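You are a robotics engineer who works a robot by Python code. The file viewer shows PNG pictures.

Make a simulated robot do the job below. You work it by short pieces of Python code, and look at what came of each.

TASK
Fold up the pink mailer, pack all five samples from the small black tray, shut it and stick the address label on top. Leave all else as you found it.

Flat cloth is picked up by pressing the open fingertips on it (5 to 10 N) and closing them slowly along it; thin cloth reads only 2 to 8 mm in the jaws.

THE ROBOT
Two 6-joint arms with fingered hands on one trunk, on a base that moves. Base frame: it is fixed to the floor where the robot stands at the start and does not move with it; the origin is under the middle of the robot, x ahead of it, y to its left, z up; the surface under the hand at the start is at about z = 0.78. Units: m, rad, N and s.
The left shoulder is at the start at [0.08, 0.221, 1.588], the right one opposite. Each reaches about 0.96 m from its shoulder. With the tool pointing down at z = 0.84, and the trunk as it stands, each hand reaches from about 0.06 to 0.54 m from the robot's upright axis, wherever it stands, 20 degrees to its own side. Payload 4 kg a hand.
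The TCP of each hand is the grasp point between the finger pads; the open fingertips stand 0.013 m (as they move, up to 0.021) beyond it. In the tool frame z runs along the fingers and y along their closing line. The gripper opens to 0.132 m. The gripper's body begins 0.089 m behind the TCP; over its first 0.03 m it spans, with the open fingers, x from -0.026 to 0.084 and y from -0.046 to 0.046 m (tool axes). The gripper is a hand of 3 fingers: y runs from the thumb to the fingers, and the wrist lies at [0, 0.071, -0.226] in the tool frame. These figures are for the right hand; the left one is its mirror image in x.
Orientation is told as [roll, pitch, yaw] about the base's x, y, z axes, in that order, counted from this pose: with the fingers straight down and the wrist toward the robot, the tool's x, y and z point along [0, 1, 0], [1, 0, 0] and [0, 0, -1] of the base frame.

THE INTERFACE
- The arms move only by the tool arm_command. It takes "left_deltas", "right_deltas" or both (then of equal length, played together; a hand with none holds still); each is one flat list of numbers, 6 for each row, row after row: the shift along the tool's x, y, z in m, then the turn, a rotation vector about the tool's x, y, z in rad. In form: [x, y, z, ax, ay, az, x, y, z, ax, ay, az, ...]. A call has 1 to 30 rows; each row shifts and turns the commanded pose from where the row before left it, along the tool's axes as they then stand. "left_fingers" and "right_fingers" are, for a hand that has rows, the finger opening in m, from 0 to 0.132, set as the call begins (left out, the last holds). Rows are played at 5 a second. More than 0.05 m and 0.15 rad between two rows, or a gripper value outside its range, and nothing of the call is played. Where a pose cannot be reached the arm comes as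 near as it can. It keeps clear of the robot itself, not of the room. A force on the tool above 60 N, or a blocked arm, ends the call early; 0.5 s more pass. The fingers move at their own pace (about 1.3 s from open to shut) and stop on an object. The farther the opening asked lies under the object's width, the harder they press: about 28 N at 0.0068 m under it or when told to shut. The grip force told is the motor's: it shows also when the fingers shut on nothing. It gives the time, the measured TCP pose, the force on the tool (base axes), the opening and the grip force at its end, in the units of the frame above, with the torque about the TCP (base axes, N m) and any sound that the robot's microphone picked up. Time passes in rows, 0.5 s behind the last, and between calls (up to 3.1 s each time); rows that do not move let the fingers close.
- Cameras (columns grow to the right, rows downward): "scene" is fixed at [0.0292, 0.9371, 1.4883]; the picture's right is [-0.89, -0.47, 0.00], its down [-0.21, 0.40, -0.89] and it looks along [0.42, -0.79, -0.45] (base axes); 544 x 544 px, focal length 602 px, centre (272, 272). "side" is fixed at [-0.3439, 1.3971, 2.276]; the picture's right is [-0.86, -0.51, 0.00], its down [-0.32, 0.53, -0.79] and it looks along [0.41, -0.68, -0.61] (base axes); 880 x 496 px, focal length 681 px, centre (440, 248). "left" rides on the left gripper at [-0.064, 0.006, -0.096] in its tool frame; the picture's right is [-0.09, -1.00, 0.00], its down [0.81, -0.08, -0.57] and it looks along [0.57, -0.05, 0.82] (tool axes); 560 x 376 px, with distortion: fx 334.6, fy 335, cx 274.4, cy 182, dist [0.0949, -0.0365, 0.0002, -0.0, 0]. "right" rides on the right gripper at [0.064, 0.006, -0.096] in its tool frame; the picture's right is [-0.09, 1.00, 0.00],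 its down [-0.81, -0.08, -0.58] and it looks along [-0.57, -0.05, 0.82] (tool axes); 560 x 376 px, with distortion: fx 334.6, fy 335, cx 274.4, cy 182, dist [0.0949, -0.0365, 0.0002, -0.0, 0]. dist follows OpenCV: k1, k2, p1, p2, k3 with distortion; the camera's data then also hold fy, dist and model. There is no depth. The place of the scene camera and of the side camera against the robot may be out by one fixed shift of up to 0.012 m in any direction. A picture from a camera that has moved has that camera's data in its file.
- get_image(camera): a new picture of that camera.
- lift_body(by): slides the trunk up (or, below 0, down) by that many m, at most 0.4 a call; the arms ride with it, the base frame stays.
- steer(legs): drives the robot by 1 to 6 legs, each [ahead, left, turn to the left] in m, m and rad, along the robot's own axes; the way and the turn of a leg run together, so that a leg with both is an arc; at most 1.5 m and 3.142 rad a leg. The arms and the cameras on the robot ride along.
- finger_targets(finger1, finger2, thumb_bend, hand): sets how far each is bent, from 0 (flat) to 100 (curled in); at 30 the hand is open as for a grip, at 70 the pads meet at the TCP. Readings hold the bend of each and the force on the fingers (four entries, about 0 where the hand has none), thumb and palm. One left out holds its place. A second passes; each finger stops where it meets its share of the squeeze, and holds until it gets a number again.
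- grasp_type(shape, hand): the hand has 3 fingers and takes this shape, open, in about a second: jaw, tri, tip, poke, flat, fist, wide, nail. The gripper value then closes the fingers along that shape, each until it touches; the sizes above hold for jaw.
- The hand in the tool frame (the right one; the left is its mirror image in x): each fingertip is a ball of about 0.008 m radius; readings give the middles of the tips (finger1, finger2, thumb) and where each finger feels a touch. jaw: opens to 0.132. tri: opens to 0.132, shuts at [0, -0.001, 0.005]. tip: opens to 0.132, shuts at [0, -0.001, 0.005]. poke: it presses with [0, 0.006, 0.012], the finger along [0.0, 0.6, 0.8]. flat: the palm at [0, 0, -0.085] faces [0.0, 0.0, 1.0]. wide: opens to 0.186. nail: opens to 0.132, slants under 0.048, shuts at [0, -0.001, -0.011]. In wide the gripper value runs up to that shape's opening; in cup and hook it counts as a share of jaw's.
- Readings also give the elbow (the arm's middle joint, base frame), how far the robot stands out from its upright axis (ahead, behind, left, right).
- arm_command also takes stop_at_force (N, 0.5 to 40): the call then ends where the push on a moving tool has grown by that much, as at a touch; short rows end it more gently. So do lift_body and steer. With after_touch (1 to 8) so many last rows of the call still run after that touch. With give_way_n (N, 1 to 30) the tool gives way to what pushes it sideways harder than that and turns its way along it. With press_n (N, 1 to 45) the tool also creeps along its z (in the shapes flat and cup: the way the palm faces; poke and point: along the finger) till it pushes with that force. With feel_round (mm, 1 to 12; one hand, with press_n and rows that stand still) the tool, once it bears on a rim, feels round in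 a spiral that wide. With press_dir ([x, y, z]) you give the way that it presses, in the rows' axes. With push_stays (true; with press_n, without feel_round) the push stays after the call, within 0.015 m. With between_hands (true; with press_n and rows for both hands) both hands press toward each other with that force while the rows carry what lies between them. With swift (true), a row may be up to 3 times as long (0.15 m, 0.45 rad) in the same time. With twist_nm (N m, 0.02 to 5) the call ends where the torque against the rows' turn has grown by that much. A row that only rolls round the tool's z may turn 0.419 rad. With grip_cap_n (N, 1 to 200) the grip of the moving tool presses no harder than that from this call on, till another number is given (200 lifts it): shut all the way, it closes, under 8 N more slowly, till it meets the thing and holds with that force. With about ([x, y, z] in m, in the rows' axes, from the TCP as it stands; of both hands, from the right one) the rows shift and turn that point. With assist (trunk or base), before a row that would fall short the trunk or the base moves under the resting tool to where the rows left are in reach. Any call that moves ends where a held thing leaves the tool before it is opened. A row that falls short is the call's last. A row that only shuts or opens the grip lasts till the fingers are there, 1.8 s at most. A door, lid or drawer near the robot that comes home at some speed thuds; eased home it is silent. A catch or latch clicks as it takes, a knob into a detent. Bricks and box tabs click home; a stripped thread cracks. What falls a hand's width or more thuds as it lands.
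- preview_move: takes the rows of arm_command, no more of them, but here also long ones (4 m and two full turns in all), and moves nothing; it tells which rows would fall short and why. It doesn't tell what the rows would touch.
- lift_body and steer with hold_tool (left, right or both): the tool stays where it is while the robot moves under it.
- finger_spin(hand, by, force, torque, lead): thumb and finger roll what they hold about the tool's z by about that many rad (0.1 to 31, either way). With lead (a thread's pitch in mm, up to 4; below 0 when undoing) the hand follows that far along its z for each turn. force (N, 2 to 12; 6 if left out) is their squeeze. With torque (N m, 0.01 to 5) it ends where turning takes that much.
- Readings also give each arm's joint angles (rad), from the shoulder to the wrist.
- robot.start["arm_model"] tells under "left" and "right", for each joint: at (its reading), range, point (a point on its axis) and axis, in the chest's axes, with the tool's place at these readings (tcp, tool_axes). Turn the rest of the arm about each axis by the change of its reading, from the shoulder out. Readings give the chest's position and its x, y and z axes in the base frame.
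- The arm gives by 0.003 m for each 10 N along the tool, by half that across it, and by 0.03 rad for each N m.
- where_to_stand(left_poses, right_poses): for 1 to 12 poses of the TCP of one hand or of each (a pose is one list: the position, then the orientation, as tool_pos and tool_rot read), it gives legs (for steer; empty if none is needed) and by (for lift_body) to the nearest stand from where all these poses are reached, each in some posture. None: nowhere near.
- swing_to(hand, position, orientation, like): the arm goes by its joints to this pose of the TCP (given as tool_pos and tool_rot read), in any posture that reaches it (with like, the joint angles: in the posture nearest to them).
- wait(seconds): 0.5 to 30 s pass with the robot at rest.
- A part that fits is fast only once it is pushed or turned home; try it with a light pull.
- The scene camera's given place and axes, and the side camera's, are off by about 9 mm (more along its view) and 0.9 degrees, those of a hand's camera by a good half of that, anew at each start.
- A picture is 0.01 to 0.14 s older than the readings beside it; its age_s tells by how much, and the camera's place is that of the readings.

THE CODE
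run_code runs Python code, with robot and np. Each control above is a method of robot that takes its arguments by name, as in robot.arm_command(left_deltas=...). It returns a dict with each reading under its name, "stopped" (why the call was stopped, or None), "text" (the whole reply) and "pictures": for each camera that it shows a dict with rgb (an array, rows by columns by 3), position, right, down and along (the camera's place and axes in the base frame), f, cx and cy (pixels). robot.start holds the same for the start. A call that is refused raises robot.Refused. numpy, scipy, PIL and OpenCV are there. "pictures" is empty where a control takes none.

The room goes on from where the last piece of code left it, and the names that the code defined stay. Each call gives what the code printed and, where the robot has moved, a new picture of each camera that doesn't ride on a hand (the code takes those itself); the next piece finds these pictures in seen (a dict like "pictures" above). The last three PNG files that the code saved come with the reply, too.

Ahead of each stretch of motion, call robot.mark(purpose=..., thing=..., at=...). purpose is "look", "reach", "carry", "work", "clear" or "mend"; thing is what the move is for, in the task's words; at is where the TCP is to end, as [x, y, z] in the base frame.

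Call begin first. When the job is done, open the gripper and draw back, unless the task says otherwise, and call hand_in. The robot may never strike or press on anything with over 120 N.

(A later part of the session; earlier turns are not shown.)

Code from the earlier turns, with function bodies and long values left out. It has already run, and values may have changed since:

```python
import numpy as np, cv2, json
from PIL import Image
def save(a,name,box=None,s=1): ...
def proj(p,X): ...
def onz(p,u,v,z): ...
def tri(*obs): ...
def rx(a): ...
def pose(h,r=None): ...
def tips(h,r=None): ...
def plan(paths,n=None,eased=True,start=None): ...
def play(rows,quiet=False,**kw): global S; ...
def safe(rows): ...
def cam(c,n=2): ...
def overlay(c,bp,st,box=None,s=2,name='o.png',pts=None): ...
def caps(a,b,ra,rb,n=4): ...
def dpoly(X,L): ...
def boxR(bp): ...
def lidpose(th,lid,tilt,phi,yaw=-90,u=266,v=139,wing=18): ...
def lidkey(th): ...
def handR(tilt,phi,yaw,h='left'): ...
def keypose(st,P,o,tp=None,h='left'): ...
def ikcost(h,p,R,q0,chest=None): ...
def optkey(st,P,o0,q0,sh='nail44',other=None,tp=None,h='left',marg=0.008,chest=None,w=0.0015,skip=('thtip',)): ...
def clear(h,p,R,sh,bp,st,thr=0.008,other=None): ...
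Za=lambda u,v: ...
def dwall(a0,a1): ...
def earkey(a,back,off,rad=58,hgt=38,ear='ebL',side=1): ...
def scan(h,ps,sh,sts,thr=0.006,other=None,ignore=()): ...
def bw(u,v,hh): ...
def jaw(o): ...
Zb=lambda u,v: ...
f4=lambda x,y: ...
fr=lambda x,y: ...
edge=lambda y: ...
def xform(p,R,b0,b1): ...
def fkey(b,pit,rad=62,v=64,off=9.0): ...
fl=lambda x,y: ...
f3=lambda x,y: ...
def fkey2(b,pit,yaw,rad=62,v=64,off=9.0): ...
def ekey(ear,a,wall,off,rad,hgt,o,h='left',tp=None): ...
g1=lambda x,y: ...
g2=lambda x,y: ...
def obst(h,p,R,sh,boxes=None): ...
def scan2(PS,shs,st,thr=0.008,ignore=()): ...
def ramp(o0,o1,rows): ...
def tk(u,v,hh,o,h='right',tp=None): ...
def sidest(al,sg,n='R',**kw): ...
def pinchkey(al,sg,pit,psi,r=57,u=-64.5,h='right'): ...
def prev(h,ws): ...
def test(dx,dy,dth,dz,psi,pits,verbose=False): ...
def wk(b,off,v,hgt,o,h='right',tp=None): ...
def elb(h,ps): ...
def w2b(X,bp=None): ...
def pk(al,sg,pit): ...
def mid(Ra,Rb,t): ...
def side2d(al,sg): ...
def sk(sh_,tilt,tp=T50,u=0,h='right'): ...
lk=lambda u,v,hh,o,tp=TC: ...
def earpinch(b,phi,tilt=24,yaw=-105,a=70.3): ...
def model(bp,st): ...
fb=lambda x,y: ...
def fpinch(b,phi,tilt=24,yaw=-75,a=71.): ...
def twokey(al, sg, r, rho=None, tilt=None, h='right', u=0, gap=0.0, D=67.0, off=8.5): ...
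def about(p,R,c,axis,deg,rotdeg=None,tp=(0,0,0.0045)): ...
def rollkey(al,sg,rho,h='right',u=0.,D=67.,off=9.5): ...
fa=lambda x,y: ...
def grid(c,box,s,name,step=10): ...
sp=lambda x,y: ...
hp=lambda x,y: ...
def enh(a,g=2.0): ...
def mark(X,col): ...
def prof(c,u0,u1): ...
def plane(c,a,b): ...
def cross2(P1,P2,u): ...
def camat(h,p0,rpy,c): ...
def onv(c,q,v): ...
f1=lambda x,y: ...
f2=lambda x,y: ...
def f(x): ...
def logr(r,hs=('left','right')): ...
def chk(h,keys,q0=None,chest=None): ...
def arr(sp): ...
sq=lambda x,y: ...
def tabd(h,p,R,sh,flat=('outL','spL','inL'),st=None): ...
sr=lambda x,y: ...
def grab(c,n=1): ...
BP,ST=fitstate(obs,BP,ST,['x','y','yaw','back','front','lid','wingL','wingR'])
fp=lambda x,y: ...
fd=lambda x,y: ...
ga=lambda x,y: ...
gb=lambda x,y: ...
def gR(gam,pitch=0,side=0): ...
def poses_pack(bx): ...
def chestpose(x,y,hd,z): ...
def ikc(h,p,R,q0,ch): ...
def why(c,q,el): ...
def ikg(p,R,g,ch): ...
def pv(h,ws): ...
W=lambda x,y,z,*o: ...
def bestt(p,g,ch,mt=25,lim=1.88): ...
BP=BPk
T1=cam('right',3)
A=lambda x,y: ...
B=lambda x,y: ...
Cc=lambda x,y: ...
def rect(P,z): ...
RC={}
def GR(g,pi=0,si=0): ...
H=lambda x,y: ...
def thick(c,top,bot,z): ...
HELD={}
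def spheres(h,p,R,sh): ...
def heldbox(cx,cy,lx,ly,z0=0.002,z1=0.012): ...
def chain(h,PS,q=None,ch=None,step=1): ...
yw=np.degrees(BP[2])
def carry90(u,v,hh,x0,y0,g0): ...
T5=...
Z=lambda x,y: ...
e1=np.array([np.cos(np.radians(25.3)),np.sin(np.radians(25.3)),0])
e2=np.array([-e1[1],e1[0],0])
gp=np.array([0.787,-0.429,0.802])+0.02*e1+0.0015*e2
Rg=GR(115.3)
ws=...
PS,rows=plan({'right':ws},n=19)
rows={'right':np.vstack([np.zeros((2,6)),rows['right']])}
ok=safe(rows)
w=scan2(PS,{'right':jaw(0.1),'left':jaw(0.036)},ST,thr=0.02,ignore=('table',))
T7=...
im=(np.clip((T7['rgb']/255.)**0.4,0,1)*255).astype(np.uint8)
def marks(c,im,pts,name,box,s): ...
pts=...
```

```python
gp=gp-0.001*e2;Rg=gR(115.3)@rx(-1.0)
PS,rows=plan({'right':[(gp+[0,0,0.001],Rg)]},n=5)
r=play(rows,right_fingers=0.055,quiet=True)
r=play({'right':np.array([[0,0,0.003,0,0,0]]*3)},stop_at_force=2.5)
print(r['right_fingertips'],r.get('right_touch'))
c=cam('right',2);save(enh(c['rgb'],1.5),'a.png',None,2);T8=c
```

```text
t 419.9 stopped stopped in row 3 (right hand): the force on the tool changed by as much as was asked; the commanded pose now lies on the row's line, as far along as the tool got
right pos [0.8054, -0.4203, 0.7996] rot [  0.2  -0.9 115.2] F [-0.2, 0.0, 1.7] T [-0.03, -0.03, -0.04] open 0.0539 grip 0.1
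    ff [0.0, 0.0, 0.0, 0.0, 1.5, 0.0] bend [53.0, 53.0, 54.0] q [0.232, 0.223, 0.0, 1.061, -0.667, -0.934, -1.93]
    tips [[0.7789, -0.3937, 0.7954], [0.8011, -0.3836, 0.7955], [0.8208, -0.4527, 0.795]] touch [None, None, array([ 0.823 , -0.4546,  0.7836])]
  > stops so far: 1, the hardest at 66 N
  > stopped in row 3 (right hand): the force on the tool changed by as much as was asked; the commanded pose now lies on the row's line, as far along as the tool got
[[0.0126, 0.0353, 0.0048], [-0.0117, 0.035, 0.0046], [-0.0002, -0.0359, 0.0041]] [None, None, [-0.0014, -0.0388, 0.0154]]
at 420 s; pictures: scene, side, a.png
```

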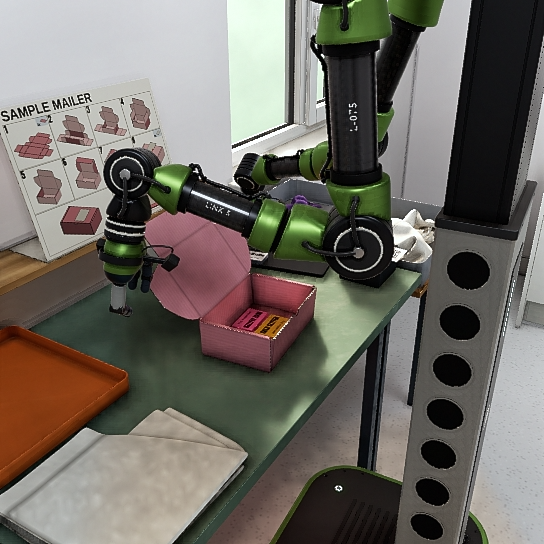

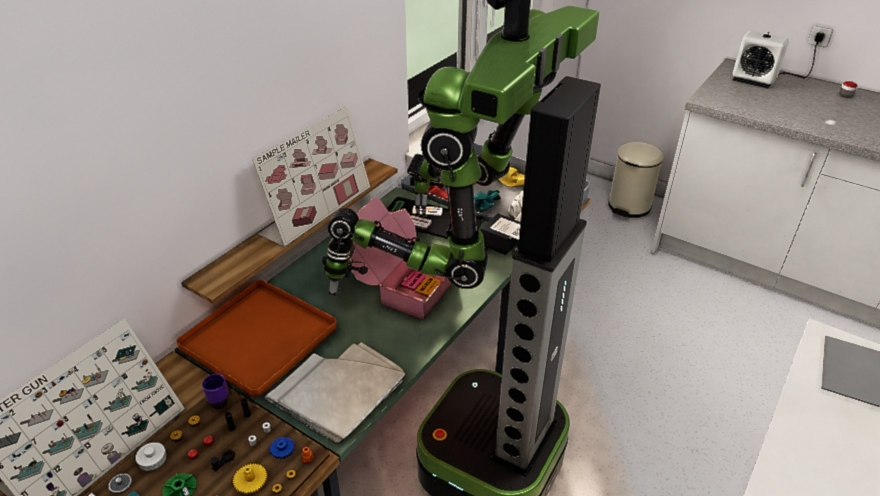

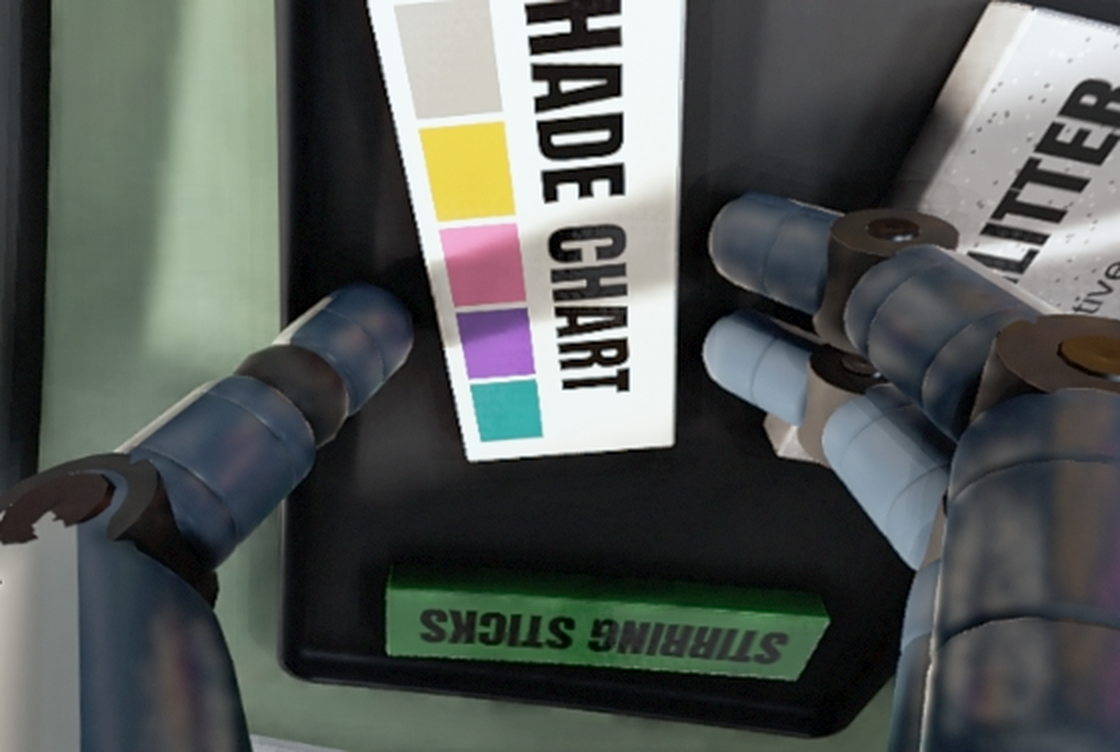

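```python
r=play({'right':np.array([[0,0,0,0.006,0,0]]+[[0]*6]*3)},right_fingers=0.02,grip_cap_n=6,press_n=4)
print(r['right_fingertips'],r.get('right_touch'))
c=cam('right',2);save(enh(c['rgb'],1.5),'a.png',None,2);T9=c
```

```text
t 420.9 stopped None
right pos [0.8054, -0.4208, 0.7995] rot [ 1.000e-01 -3.000e-01  1.153e+02] F [0.4, 0.6, 1.2] T [0.02, 0.01, -0.04] open 0.0401 grip 6.4
    ff [3.1, 3.3, 0.0, 0.0, 5.7, 0.0] bend [58.0, 58.0, 58.0] q [0.23, 0.222, 0.0, 1.061, -0.675, -0.932, -1.923]
    tips [[0.782, -0.4009, 0.7952], [0.804, -0.3898, 0.7947], [0.8176, -0.4471, 0.7956]] touch [array([ 0.7857, -0.4061,  0.7929]), array([ 0.8066, -0.3956,  0.793 ]), array([ 0.8153, -0.4414,  0.7923])]
  > stops so far: 1, the hardest at 66 N
[[0.0126, 0.028, 0.0045], [-0.012, 0.0286, 0.0049], [0.0002, -0.029, 0.0037]] [[0.0115, 0.0217, 0.0068], [-0.0119, 0.0222, 0.0066], [-0.0001, -0.0229, 0.0071]]
at 421 s; pictures: scene, side, a.png
```

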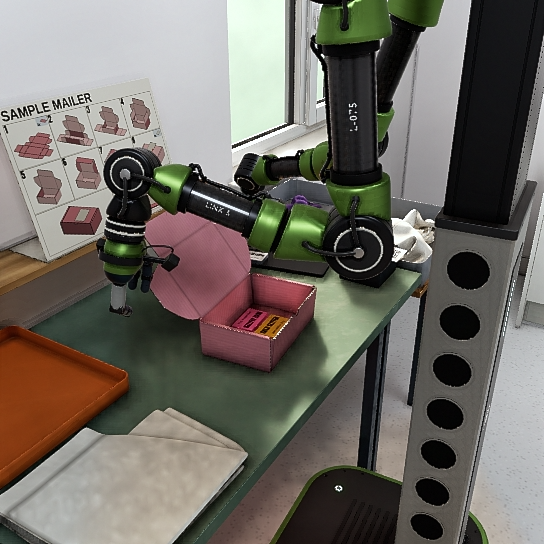

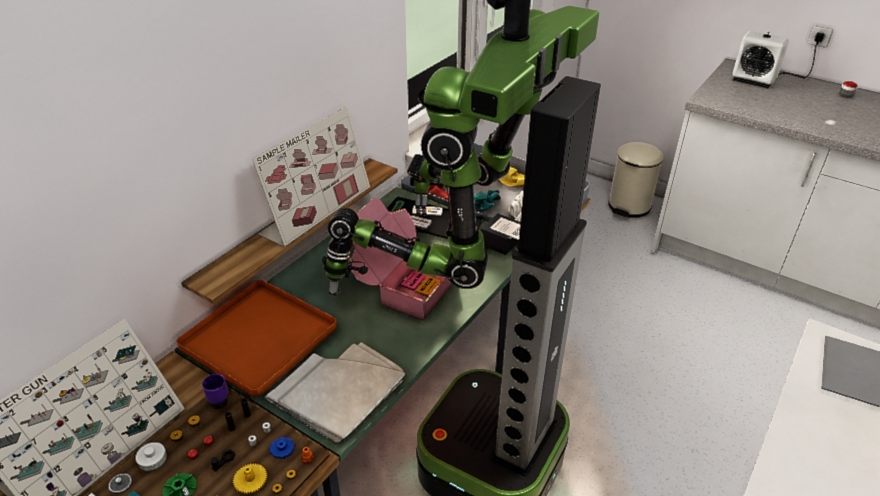

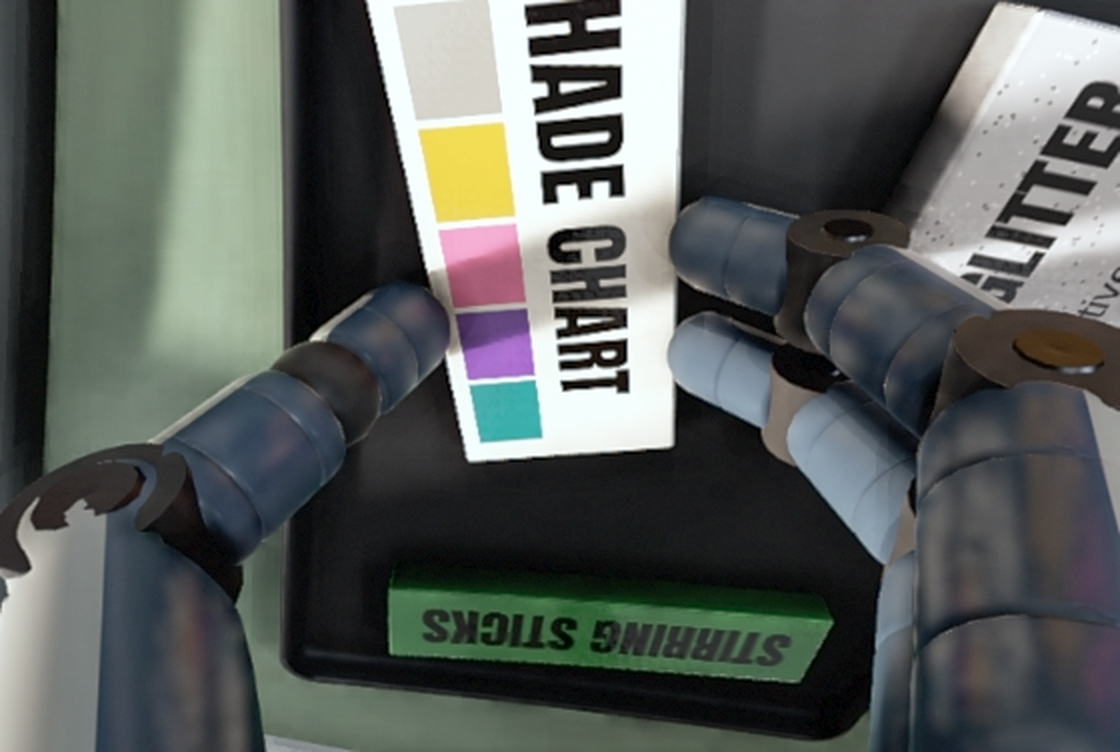

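```python
HELD['right']=heldbox(0.02,0,0.111,0.045,0.007,0.015)
p0,R0_=pose('right');u,v=26,-38
ws=[(p0+[-0.002,0.001,0.022],GR(115.3)),((0.735,-0.395,0.842),GR(109,-1,0)),((0.645,-0.305,0.893),GR(98,-3,4)),(bw(33,v-92,136),GR(93,0,11)),(bw(u,v-8,122),GR(90+yw,3,13)),(bw(u,v,75),GR(90+yw,1,7)),(bw(u,v,31.5),GR(90+yw,0,0))]
PS,rows=plan({'right':ws},n=28);ok=safe(rows);o=chain('right',PS)
w=scan2(PS,{'right':jaw(0.045),'left':jaw(0.036)},ST,thr=0.02,ignore=('table',))
print(np.round([k[0] for k in PS['right'][:10]],3).tolist())
if ok and min([99]+[v_[0] for v_ in w.values()])>8:
    robot.mark(purpose='carry',thing='shade chart sample',at=[float(x) for x in ws[-1][0]])
    r=play({'right':rows['right'][:7]});print(r['right_fingertips'],r.get('right_touch'))
    if not r['stopped'] and r['right_opening']>0.0375 and r['right_finger forces'][4]>3:
        r=play({'right':rows['right'][7:]});print(w2b(pose('right')[0]),r['right_fingertips'],r.get('right_touch'))
    c=cam('right',2);overlay(c,BP,ST,None,2,'a.png');T10=c
```

```text
ik worst row 11 0 q4 1.79 q6 -1.51 q7 -1.78 el 42 -217 | maxstep 0.12 | end 0 q4 1.39 q6 -1.85 q7 -0.83 el 99 -195
  near: {('r', 'held', 'back'): (14.1, 28), ('r', 'held', 'lid'): (16.1, 23), ('r', 'th', 'spR'): (17.7, 27), ('r', 'th', 'inR'): (17.7, 27)}
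[[0.805, -0.421, 0.8], [0.805, -0.421, 0.806], [0.804, -0.42, 0.816], [0.802, -0.419, 0.824], [0.79, -0.416, 0.83], [0.768, -0.408, 0.835], [0.742, -0.398, 0.84], [0.722, -0.387, 0.848], [0.704, -0.374, 0.857], [0.686, -0.359, 0.867]]
t 422.1 stopped stopped in row 4 (right hand): the held thing left the tool; the commanded pose is now the measured one
right pos [0.8033, -0.4208, 0.8121] rot [  0.3  -0.9 115.2] F [-0.3, -0.5, -0.3] T [0.0, 0.04, 0.02] open 0.0222 grip 6.7
    ff [0.0, 0.1, 0.0, 0.0, 0.0, 0.0] bend [63.0, 63.0, 64.0] q [0.23, 0.201, 0.0, 1.133, -0.646, -0.977, -1.967]
    tips [[0.7841, -0.4087, 0.8074], [0.8064, -0.3983, 0.808], [0.8112, -0.4392, 0.8078]] touch None
  > stops so far: 1, the hardest at 66 N
  > stopped in row 4 (right hand): the held thing left the tool; the commanded pose is now the measured one
[[0.0122, 0.0191, 0.0051], [-0.0124, 0.019, 0.0043], [0.0007, -0.0201, 0.004]] None
at 422 s; pictures: scene, side, a.png
```

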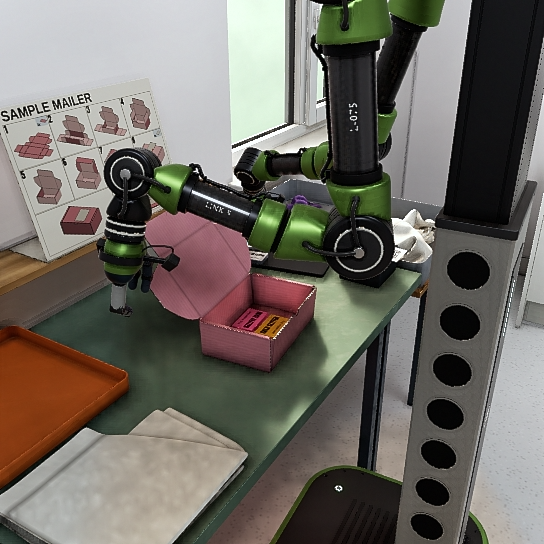

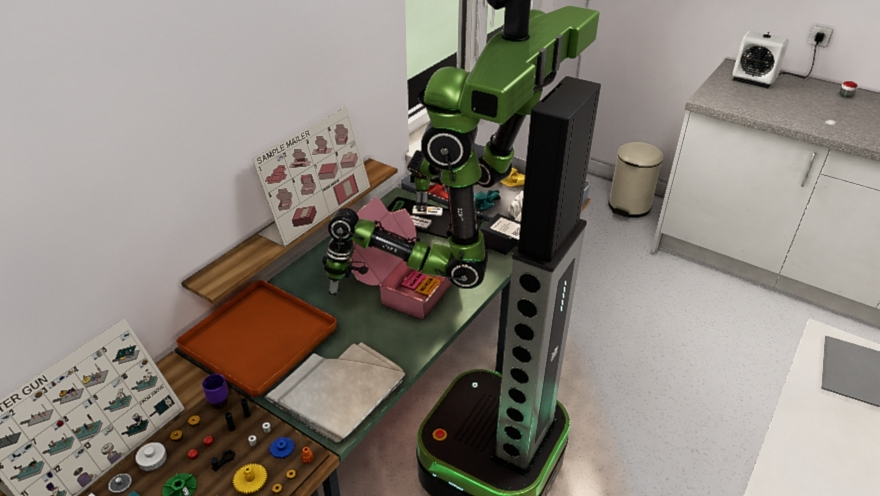

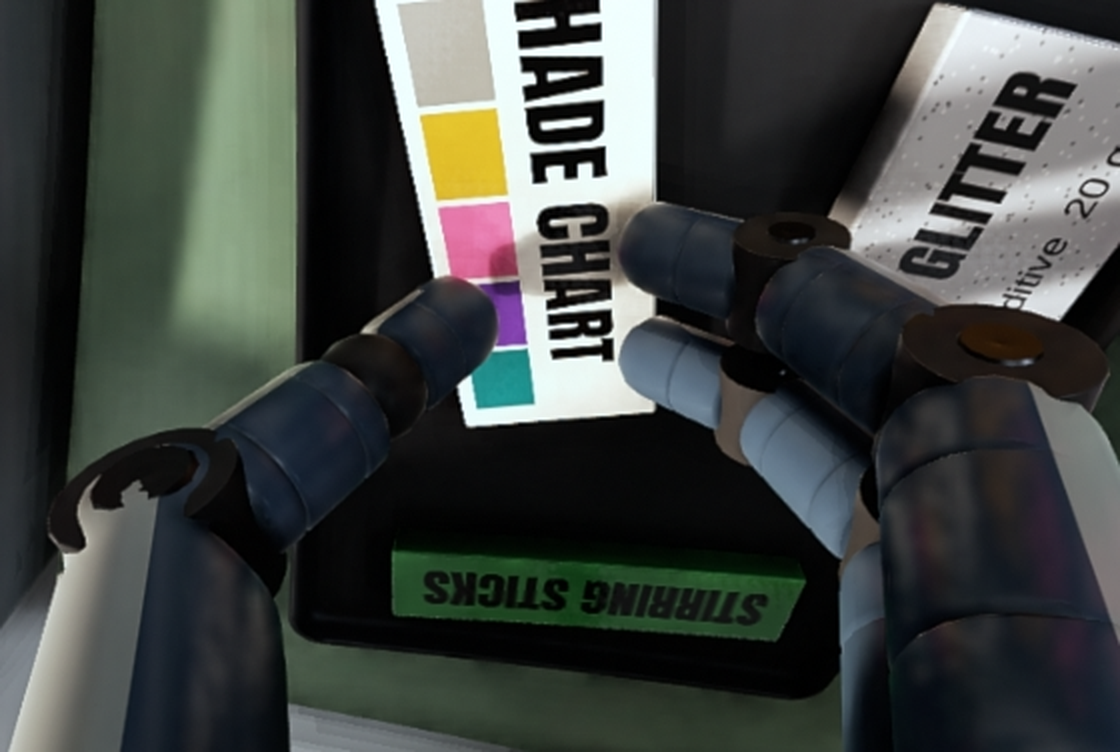

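```python
HELD['right']=None
print(np.round([onz(T10,*H(*p),0.792) for p in ((466,428),(654,412),(378,0),(659,0))],4))
for p in [(42,100),(35,400),(100,100),(75,400)]: print('bin',np.round(onz(T7,*H(*p),0.825),3),np.round(onz(T7,*H(*p),0.78),3))
sc=cam('scene',2);sd=cam('side',3)
save(sd['rgb'],'a.png',(330,130,530,270),6);save(sc['rgb'],'b.png',(140,130,320,290),6)
```

```text
[[ 0.8471 -0.4268  0.792 ]
 [ 0.8277 -0.3866  0.792 ]
 [ 0.7665 -0.4641  0.792 ]
 [ 0.751  -0.422   0.792 ]]
bin [ 0.8   -0.509  0.825] [ 0.821 -0.534  0.78 ]
bin [ 0.867 -0.513  0.825] [ 0.913 -0.54   0.78 ]
bin [ 0.796 -0.501  0.825] [ 0.816 -0.522  0.78 ]
bin [ 0.864 -0.506  0.825] [ 0.91  -0.529  0.78 ]
at 422 s; pictures: a.png, b.png
```

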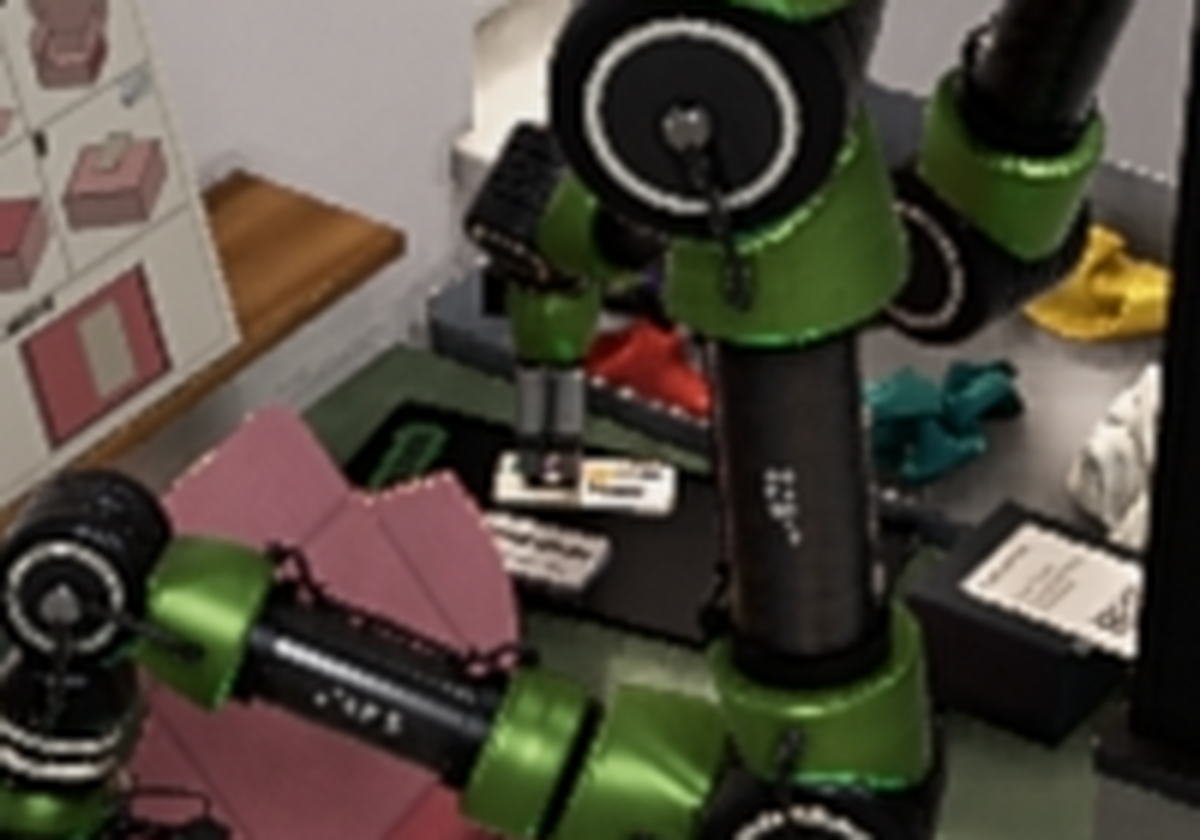

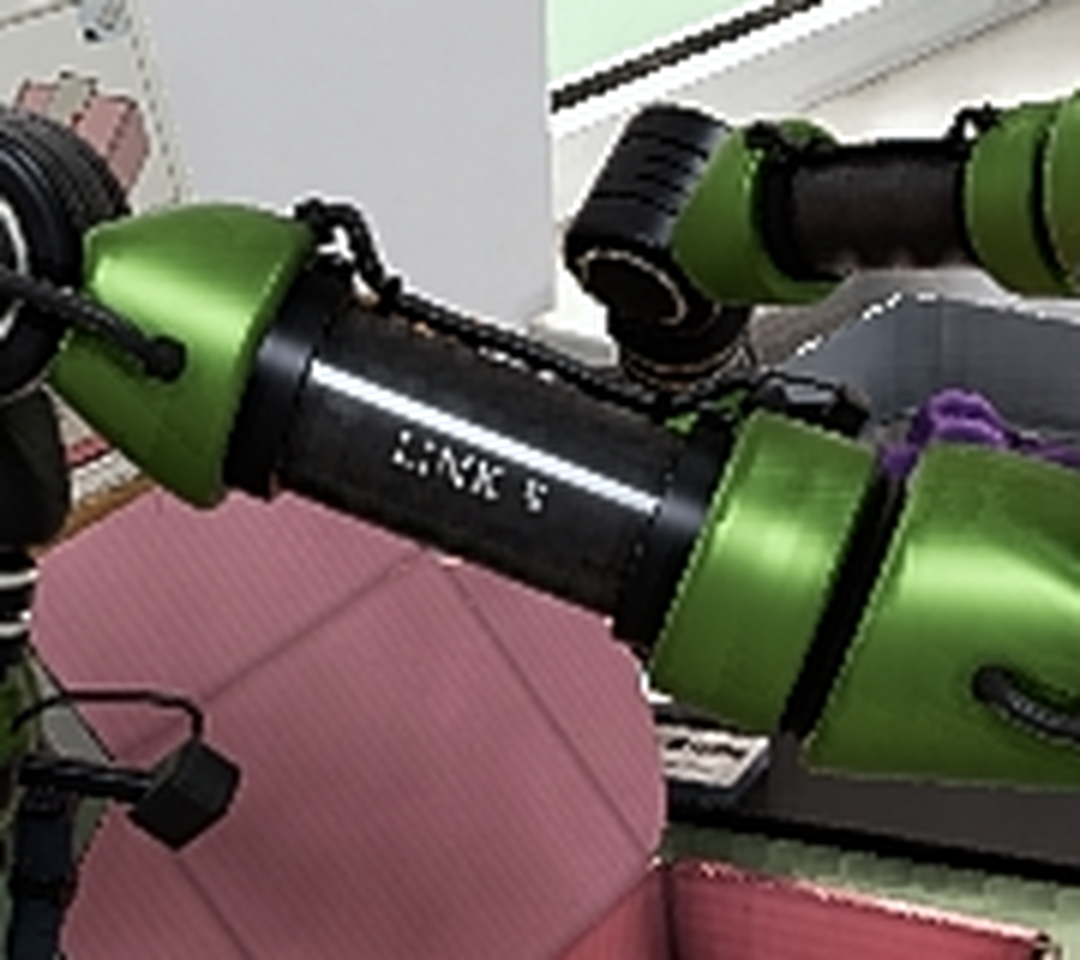

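```python
print(tri((sc,219.0,183.3),(sd,330+403/6-.5,130+233/6-.5)),tri((sc,120+232/4-.5,160+66/4-.5),(sd,330+240/6-.5,130+170/6-.5)))
SHELF=[(np.array([0.886,-0.380,0.957]),np.array([1.02,-0.2,0.978])),(np.array([0.3,-0.9,0.7]),np.array([1.02,-0.498,0.828]))]
p0,R0_=pose('right')
gp=np.array([0.7872,-0.4295,0.803]);Rg=gR(25)@rx(-0.5)
ws=[(p0+[-0.006,0.008,0.028],GR(98,1,0)),((0.787,-0.415,0.846),GR(65,3,0)),((0.785,-0.426,0.832),GR(33,2,0)),(gp+[0,0,0.011],Rg),(gp,Rg)]
PS,rows=plan({'right':ws},n=12);print(len(rows['right']));ok=safe(rows);o=chain('right',PS)
for i,k in enumerate(PS['right']): print(i,np.round(k[0],3),o[i][3],obst('right',*k,jaw(min(0.124,0.022+0.02*i)),SHELF))
```

```text
(array([ 0.88626229, -0.37536116,  0.97398071]), [array([0.4, 0. ]), array([-0.3, -0.1])]) (array([ 1.02439868, -0.38654703,  0.97136399]), [array([ 2.6, -0.1]), array([-2.,  0.])])
16
  ik worst row 16 2 q4 0.46 q6 -1.61 q7 -0.61 el 309 -285 | maxstep 0.16 | end 2 q4 0.46 q6 -1.61 q7 -0.61 el 309 -285
0 [ 0.803 -0.421  0.812] 0 q4 1.10 q6 -0.97 q7 -1.96 el 191 -246 (40, 'th')
1 [ 0.803 -0.419  0.816] 0 q4 1.12 q6 -1.00 q7 -1.93 el 190 -245 (38, 'th')
2 [ 0.801 -0.417  0.825] 0 q4 1.15 q6 -1.06 q7 -1.88 el 188 -243 (36, 'th')
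3 [ 0.799 -0.414  0.835] 0 q4 1.19 q6 -1.15 q7 -1.80 el 187 -242 (32, 'thtip')
4 [ 0.797 -0.413  0.841] 0 q4 1.20 q6 -1.24 q7 -1.70 el 188 -241 (21, 'thtip')
5 [ 0.794 -0.413  0.843] 0 q4 1.19 q6 -1.31 q7 -1.59 el 192 -242 (11, 'thtip')
6 [ 0.792 -0.413  0.844] 0 q4 1.18 q6 -1.39 q7 -1.50 el 196 -242 (11, 'thtip')
7 [ 0.789 -0.414  0.845] 0 q4 1.17 q6 -1.46 q7 -1.40 el 201 -244 (12, 'thtip')
8 [ 0.788 -0.415  0.846] 0 q4 1.15 q6 -1.52 q7 -1.31 el 205 -245 (14, 'thtip')
9 [ 0.787 -0.415  0.846] 0 q4 1.13 q6 -1.57 q7 -1.23 el 210 -247 (15, 'thtip')
10 [ 0.786 -0.417  0.845] 0 q4 1.11 q6 -1.61 q7 -1.14 el 215 -250 (16, 'thtip')
11 [ 0.786 -0.42   0.842] 0 q4 1.07 q6 -1.65 q7 -1.05 el 222 -254 (17, 'thtip')
12 [ 0.785 -0.422  0.838] 0 q4 1.01 q6 -1.69 q7 -0.96 el 232 -258 (20, 'thtip')
13 [ 0.785 -0.425  0.833] 0 q4 0.91 q6 -1.73 q7 -0.84 el 249 -265 (24, 'thtip')
14 [ 0.786 -0.428  0.826] 0 q4 0.75 q6 -1.74 q7 -0.71 el 274 -274 (29, 'thtip')
15 [ 0.787 -0.429  0.814] 0 q4 0.60 q6 -1.69 q7 -0.64 el 294 -281 (21, 'wrist')
16 [ 0.787 -0.43   0.803] 2 q4 0.46 q6 -1.61 q7 -0.61 el 309 -285 (11, 'wrist')
at 422 s; pictures: scene, side
```

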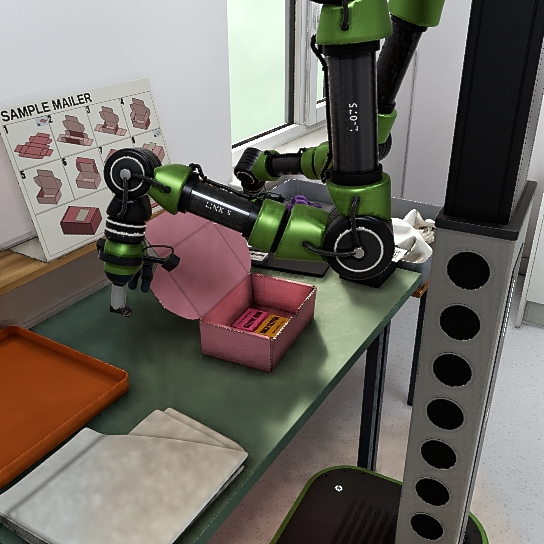

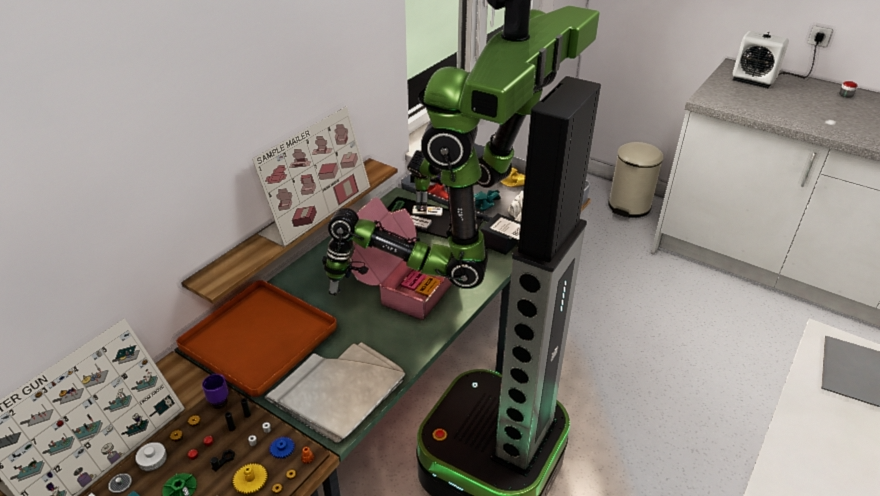

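```python
ws=[(p0+[-0.006,0.008,0.028],GR(98,1,0)),((0.787,-0.415,0.846),GR(65,3,0)),((0.786,-0.425,0.836),GR(36,1.5,0)),(gp+[0,0,0.017],Rg)]
PS,rows=plan({'right':ws},n=12);print(len(rows['right']));ok=safe(rows);o=chain('right',PS)
if ok:
    robot.mark(purpose='mend',thing='shade chart sample',at=[0.7872,-0.4295,0.796])
    r=play(rows,right_fingers=0.124);print(r['right_fingertips'],r['chest position'])
    c=cam('right',3);T11=c
    pts=[]
    for X in tips('right'):
        c0=np.array(X);c0[2]=0.792
        pts+=[c0+0.008*np.array([np.cos(a),np.sin(a),0]) for a in np.linspace(0,6.28,20)]
    marks(c,enh(c['rgb'],1.6),pts,'a.png',(0,0,560,376),2)
```

```text
13
  ik worst row 7 0 q4 1.15 q6 -1.54 q7 -1.27 el 207 -246 | maxstep 0.13 | end 0 q4 0.65 q6 -1.72 q7 -0.65 el 289 -279
t 425.7 stopped None
right pos [0.7875, -0.4279, 0.8213] rot [-0.3 -0.6 25.1] F [0.8, -0.4, 0.3] T [0.03, 0.02, 0.0] open 0.125 grip 0.1
    ff [0.0, 0.0, 0.1, 0.1, 0.0, 0.0] bend [33.0, 33.0, 32.0] q [0.274, 0.489, 0.0, 0.723, -0.438, -1.747, -0.665]
    tips [[0.8452, -0.3866, 0.817], [0.8556, -0.41, 0.816], [0.7237, -0.457, 0.8163]] touch None
  > stops so far: 1, the hardest at 66 N
[[0.013, 0.0697, 0.0049], [-0.0126, 0.0692, 0.0061], [0.0007, -0.0702, 0.0043]] [0.2712, -0.0399, 1.5168]
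at 426 s; pictures: scene, side, a.png
```

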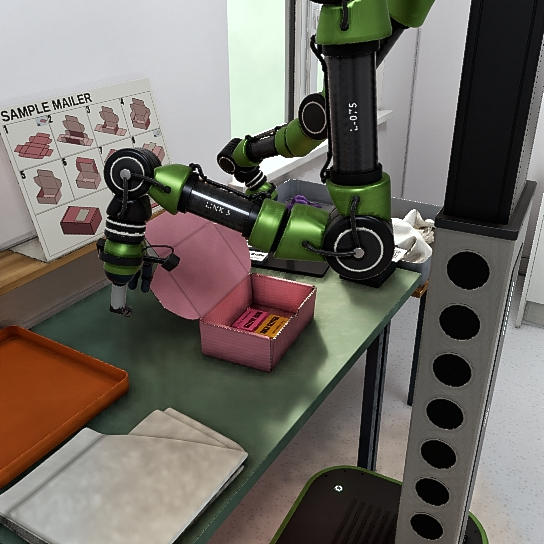

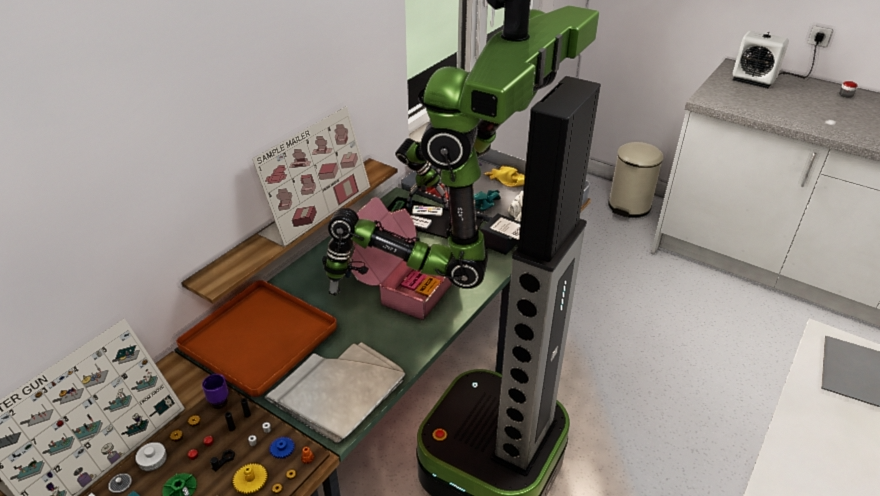

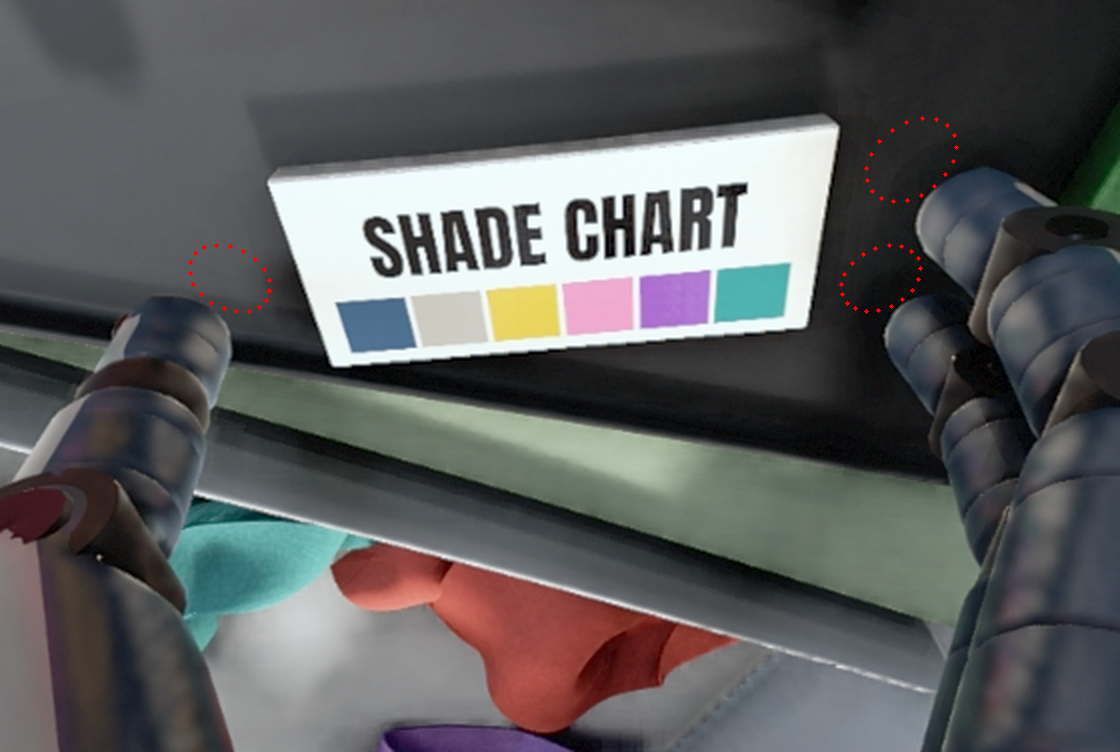

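```python
r=robot.lift_body(by=-0.019);S=r;print(r['stopped'],r['right_tool_pos'],r['right_contact_force'],r['right_joint angles'],r['chest position'])
r=play({'right':np.array([[-0.0006,-0.0003,0.003,0,0,0]]*2+[[0,0,0.003,0,0,0]]*2)},stop_at_force=2.5)
print(r['right_fingertips'],r.get('right_touch'))
```

```text
None [0.7867, -0.4285, 0.8012] [-0.4, 0.2, 0.1] [0.274, 0.492, 0.0, 0.712, -0.436, -1.742, -0.66] [0.2722, -0.0381, 1.4994]
t 428.2 stopped stopped in row 4 (right hand): the force on the tool changed by as much as was asked; the commanded pose now lies on the row's line, as far along as the tool got
right pos [0.7866, -0.4299, 0.7961] rot [-0.3 -0.5 25.1] F [-0.4, 0.1, 0.2] T [-0.02, 0.07, -0.02] open 0.1222 grip 0.1
    ff [0.1, 0.1, 0.0, 0.0, 0.4, 0.0] bend [33.0, 32.0, 34.0] q [0.276, 0.506, 0.0, 0.674, -0.436, -1.719, -0.653]
    tips [[0.8443, -0.3886, 0.7917], [0.8546, -0.4108, 0.7913], [0.7221, -0.46, 0.7923]] touch [None, None, array([ 0.7223, -0.4601,  0.7838])]
  > stops so far: 1, the hardest at 66 N
  > stopped in row 4 (right hand): the force on the tool changed by as much as was asked; the commanded pose now lies on the row's line, as far along as the tool got
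[[0.013, 0.0697, 0.0049], [-0.0115, 0.0697, 0.0054], [0.0001, -0.0712, 0.0032]] [None, None, [0.0, -0.0711, 0.0117]]
at 428 s; pictures: scene, side
```

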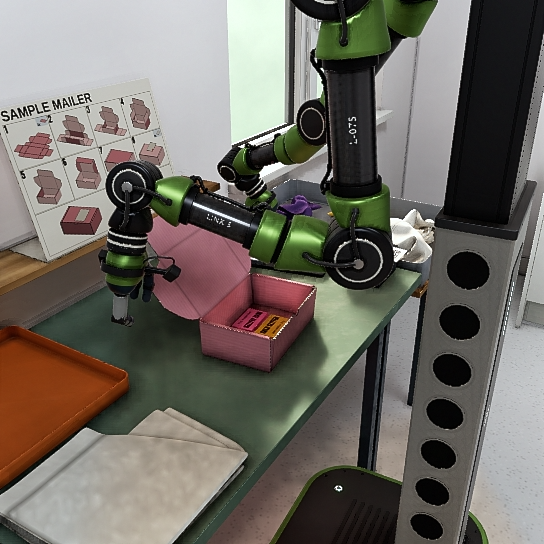

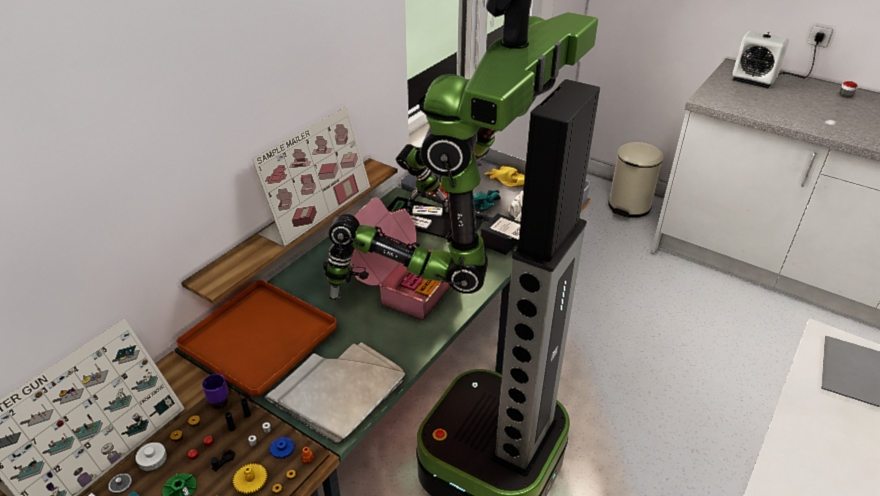

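```python
r=play({'right':np.zeros((4,6))},right_fingers=0.09,grip_cap_n=7,press_n=3)
print(r['right_fingertips'],r.get('right_touch'))
c=cam('right',2);save(enh(c['rgb'],1.3),'a.png',None,2);T12=c
```

```text
t 429.8 stopped None
right pos [0.7877, -0.429, 0.7967] rot [-0.3 -0.6 25.1] F [-2.1, -0.7, 3.5] T [0.04, -0.01, 0.0] open 0.1047 grip 6.9
    ff [3.9, 4.6, 0.0, 0.0, 8.0, 0.0] bend [38.0, 38.0, 39.0] q [0.278, 0.51, 0.0, 0.668, -0.436, -1.714, -0.651]
    tips [[0.8379, -0.3923, 0.7929], [0.8485, -0.4135, 0.7932], [0.7318, -0.4553, 0.7927]] touch [array([ 0.8328, -0.3949,  0.7921]), array([ 0.846 , -0.4142,  0.7896]), array([ 0.7361, -0.4534,  0.791 ])]
  > stops so far: 1, the hardest at 66 N
[[0.012, 0.061, 0.0044], [-0.0117, 0.0616, 0.0042], [-0.0001, -0.0618, 0.0033]] [[0.0118, 0.0553, 0.0051], [-0.0113, 0.059, 0.0078], [-0.0002, -0.0571, 0.0051]]
at 430 s; pictures: scene, side, a.png
```

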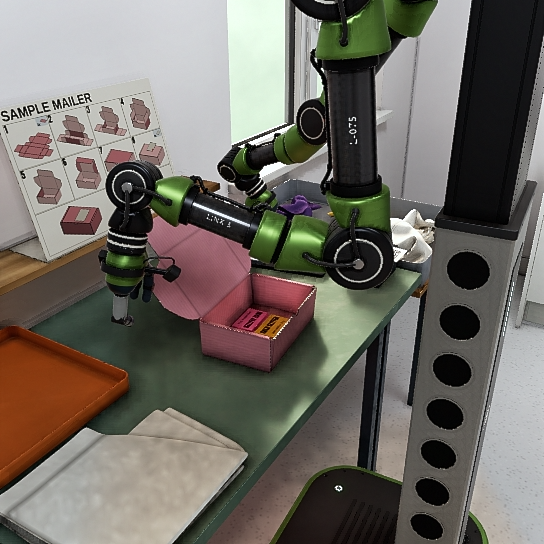

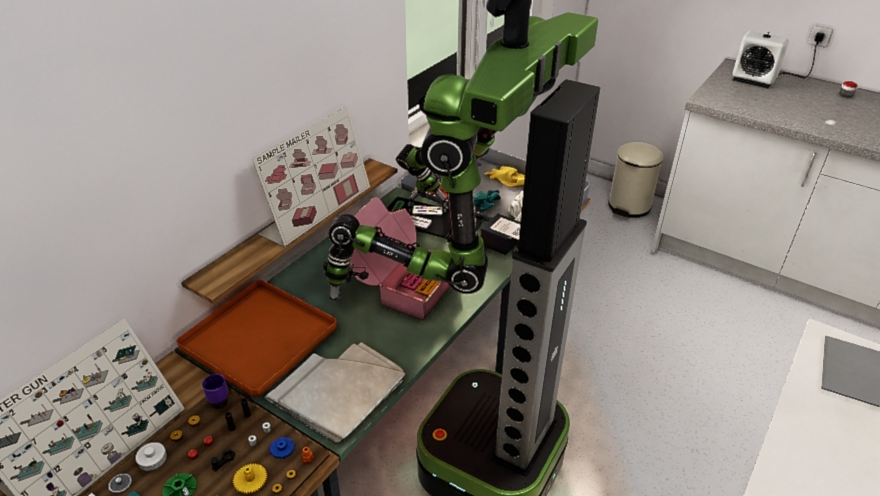

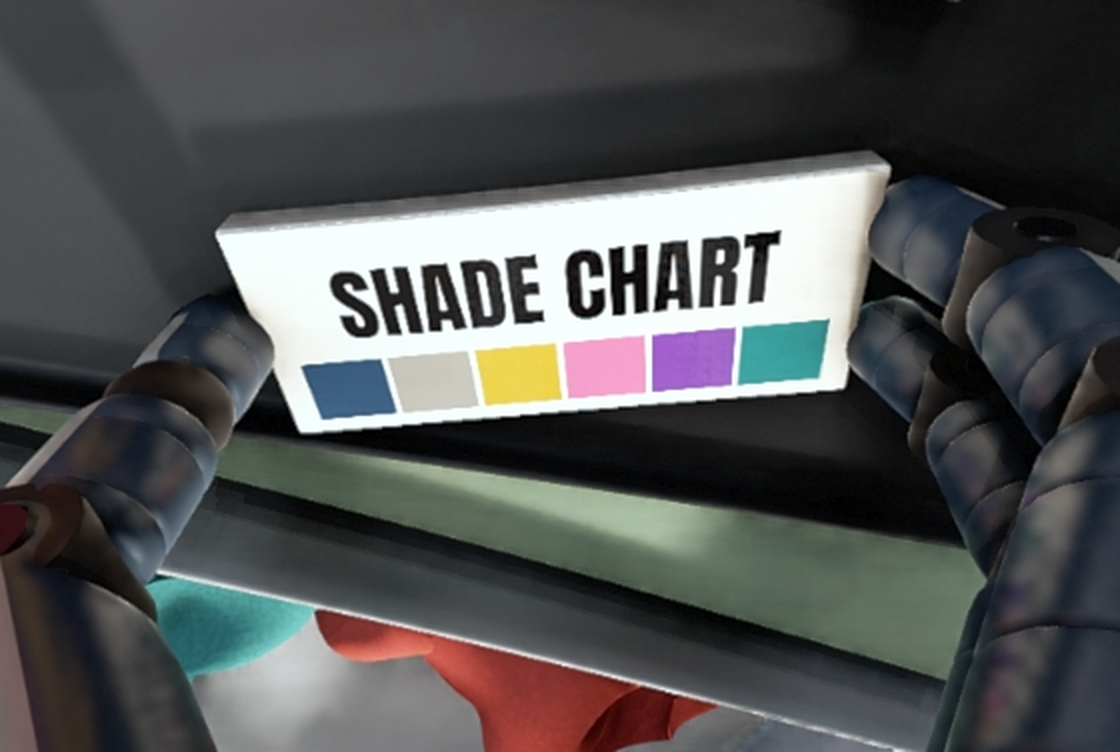

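```python
u,v=-17,-18
robot.mark(purpose='carry',thing='shade chart sample',at=[float(x) for x in bw(u,v,28)])
r=logr(robot.lift_body(by=0.02),('right',));print(r['right_fingertips'],r.get('right_touch'),r['chest position'])
HELD['right']=heldbox(0,0,0.045,0.111,0.004,0.012)
p0,R0_=pose('right')
ws=[(p0+[-0.02,0.008,0.014],GR(31,2,0)),((0.705,-0.385,0.85),GR(56,4,1)),((0.635,-0.305,0.893),GR(80,1,5)),(bw(18,v-98,138),GR(90,1,12)),(bw(u+3,v-6,122),GR(90+yw,5,15)),(bw(u,v,76),GR(90+yw,4,10)),(bw(u,v,28.5),GR(90+yw,0,0))]
PS,rows=plan({'right':ws},n=25);ok=safe(rows);o=chain('right',PS);print(len(rows['right']))
w=scan2(PS,{'right':jaw(0.11),'left':jaw(0.036)},ST,thr=0.02,ignore=('table',))
```

```text
t 430.8 stopped None
right pos [0.7876, -0.4303, 0.8158] rot [-0.3 -0.6 25.1] F [0.3, -0.4, -0.5] T [0.0, 0.0, 0.02] open 0.1047 grip 7.2
    ff [3.9, 3.2, 0.0, 0.0, 7.1, 0.1] bend [38.0, 38.0, 39.0] q [0.276, 0.503, 0.0, 0.686, -0.436, -1.724, -0.656]
    tips [[0.8378, -0.3936, 0.812], [0.8484, -0.4148, 0.8123], [0.7317, -0.4566, 0.8119]] touch [array([ 0.8333, -0.3973,  0.8107]), array([ 0.8427, -0.4184,  0.8113]), array([ 0.7386, -0.4535,  0.8115])]
  > stops so far: 1, the hardest at 66 N
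[[0.012, 0.061, 0.0044], [-0.0117, 0.0616, 0.0042], [-0.0001, -0.0618, 0.0033]] [[0.0105, 0.0553, 0.0056], [-0.0126, 0.0549, 0.0051], [-0.0002, -0.0543, 0.0038]] [0.2709, -0.0387, 1.5167]
  ik worst row 23 0 q4 1.54 q6 -1.89 q7 -0.73 el 74 -221 | maxstep 0.15 | end 0 q4 1.42 q6 -1.90 q7 -0.72 el 86 -205
25
  near: {}
at 431 s; pictures: scene, side
```

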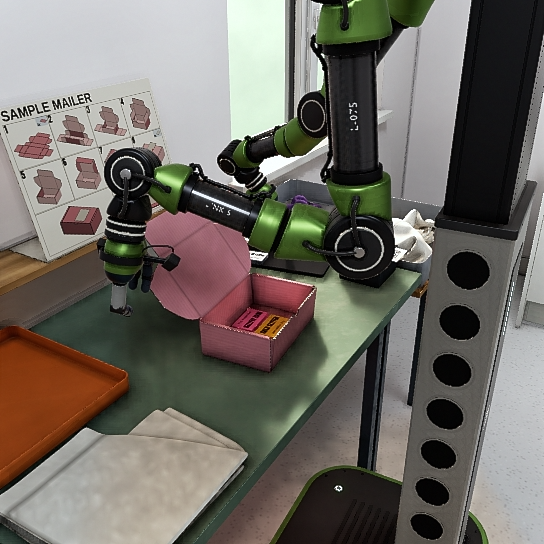

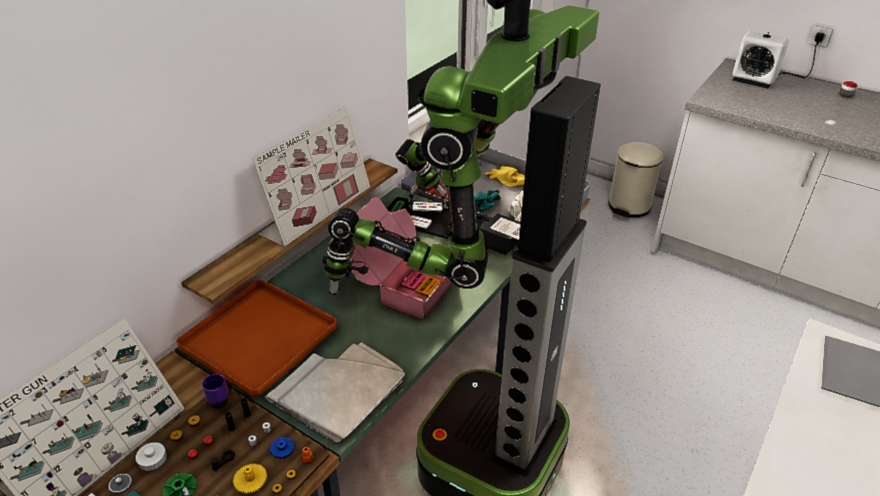

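```python
ws[-1]=(bw(u,v,27),GR(90+yw,0,0))
PS,rows=plan({'right':ws},n=23);print(len(rows['right']))
r=play(rows);print(w2b(pose('right')[0]),r['right_fingertips'],r.get('right_touch'))
c=cam('right',2);overlay(c,BP,ST,None,2,'a.png');T13=c
```

```text
23
t 436.4 stopped None
right pos [0.5568, -0.0489, 0.8086] rot [-0.1 -1.  92.2] F [0.7, -0.7, -0.1] T [0.0, 0.01, -0.01] open 0.1047 grip 7.5
    ff [3.8, 3.0, 0.0, 0.0, 6.8, 0.0] bend [38.0, 38.0, 39.0] q [-0.932, -0.056, 0.0, 1.429, -0.431, -1.902, -0.707]
    tips [[0.5424, 0.0116, 0.8052], [0.5661, 0.0132, 0.8055], [0.5593, -0.1106, 0.8043]] touch [array([0.5437, 0.0052, 0.8043]), array([0.5667, 0.0066, 0.8045]), array([ 0.559 , -0.1039,  0.8036])]
  > stops so far: 1, the hardest at 66 N
[-17.5 -17.   28.6] [[0.012, 0.061, 0.0044], [-0.0117, 0.0616, 0.0042], [-0.0001, -0.0618, 0.0033]] [[0.011, 0.0545, 0.0052], [-0.0121, 0.055, 0.005], [0.0, -0.0551, 0.0041]]
at 436 s; pictures: scene, side, a.png
```

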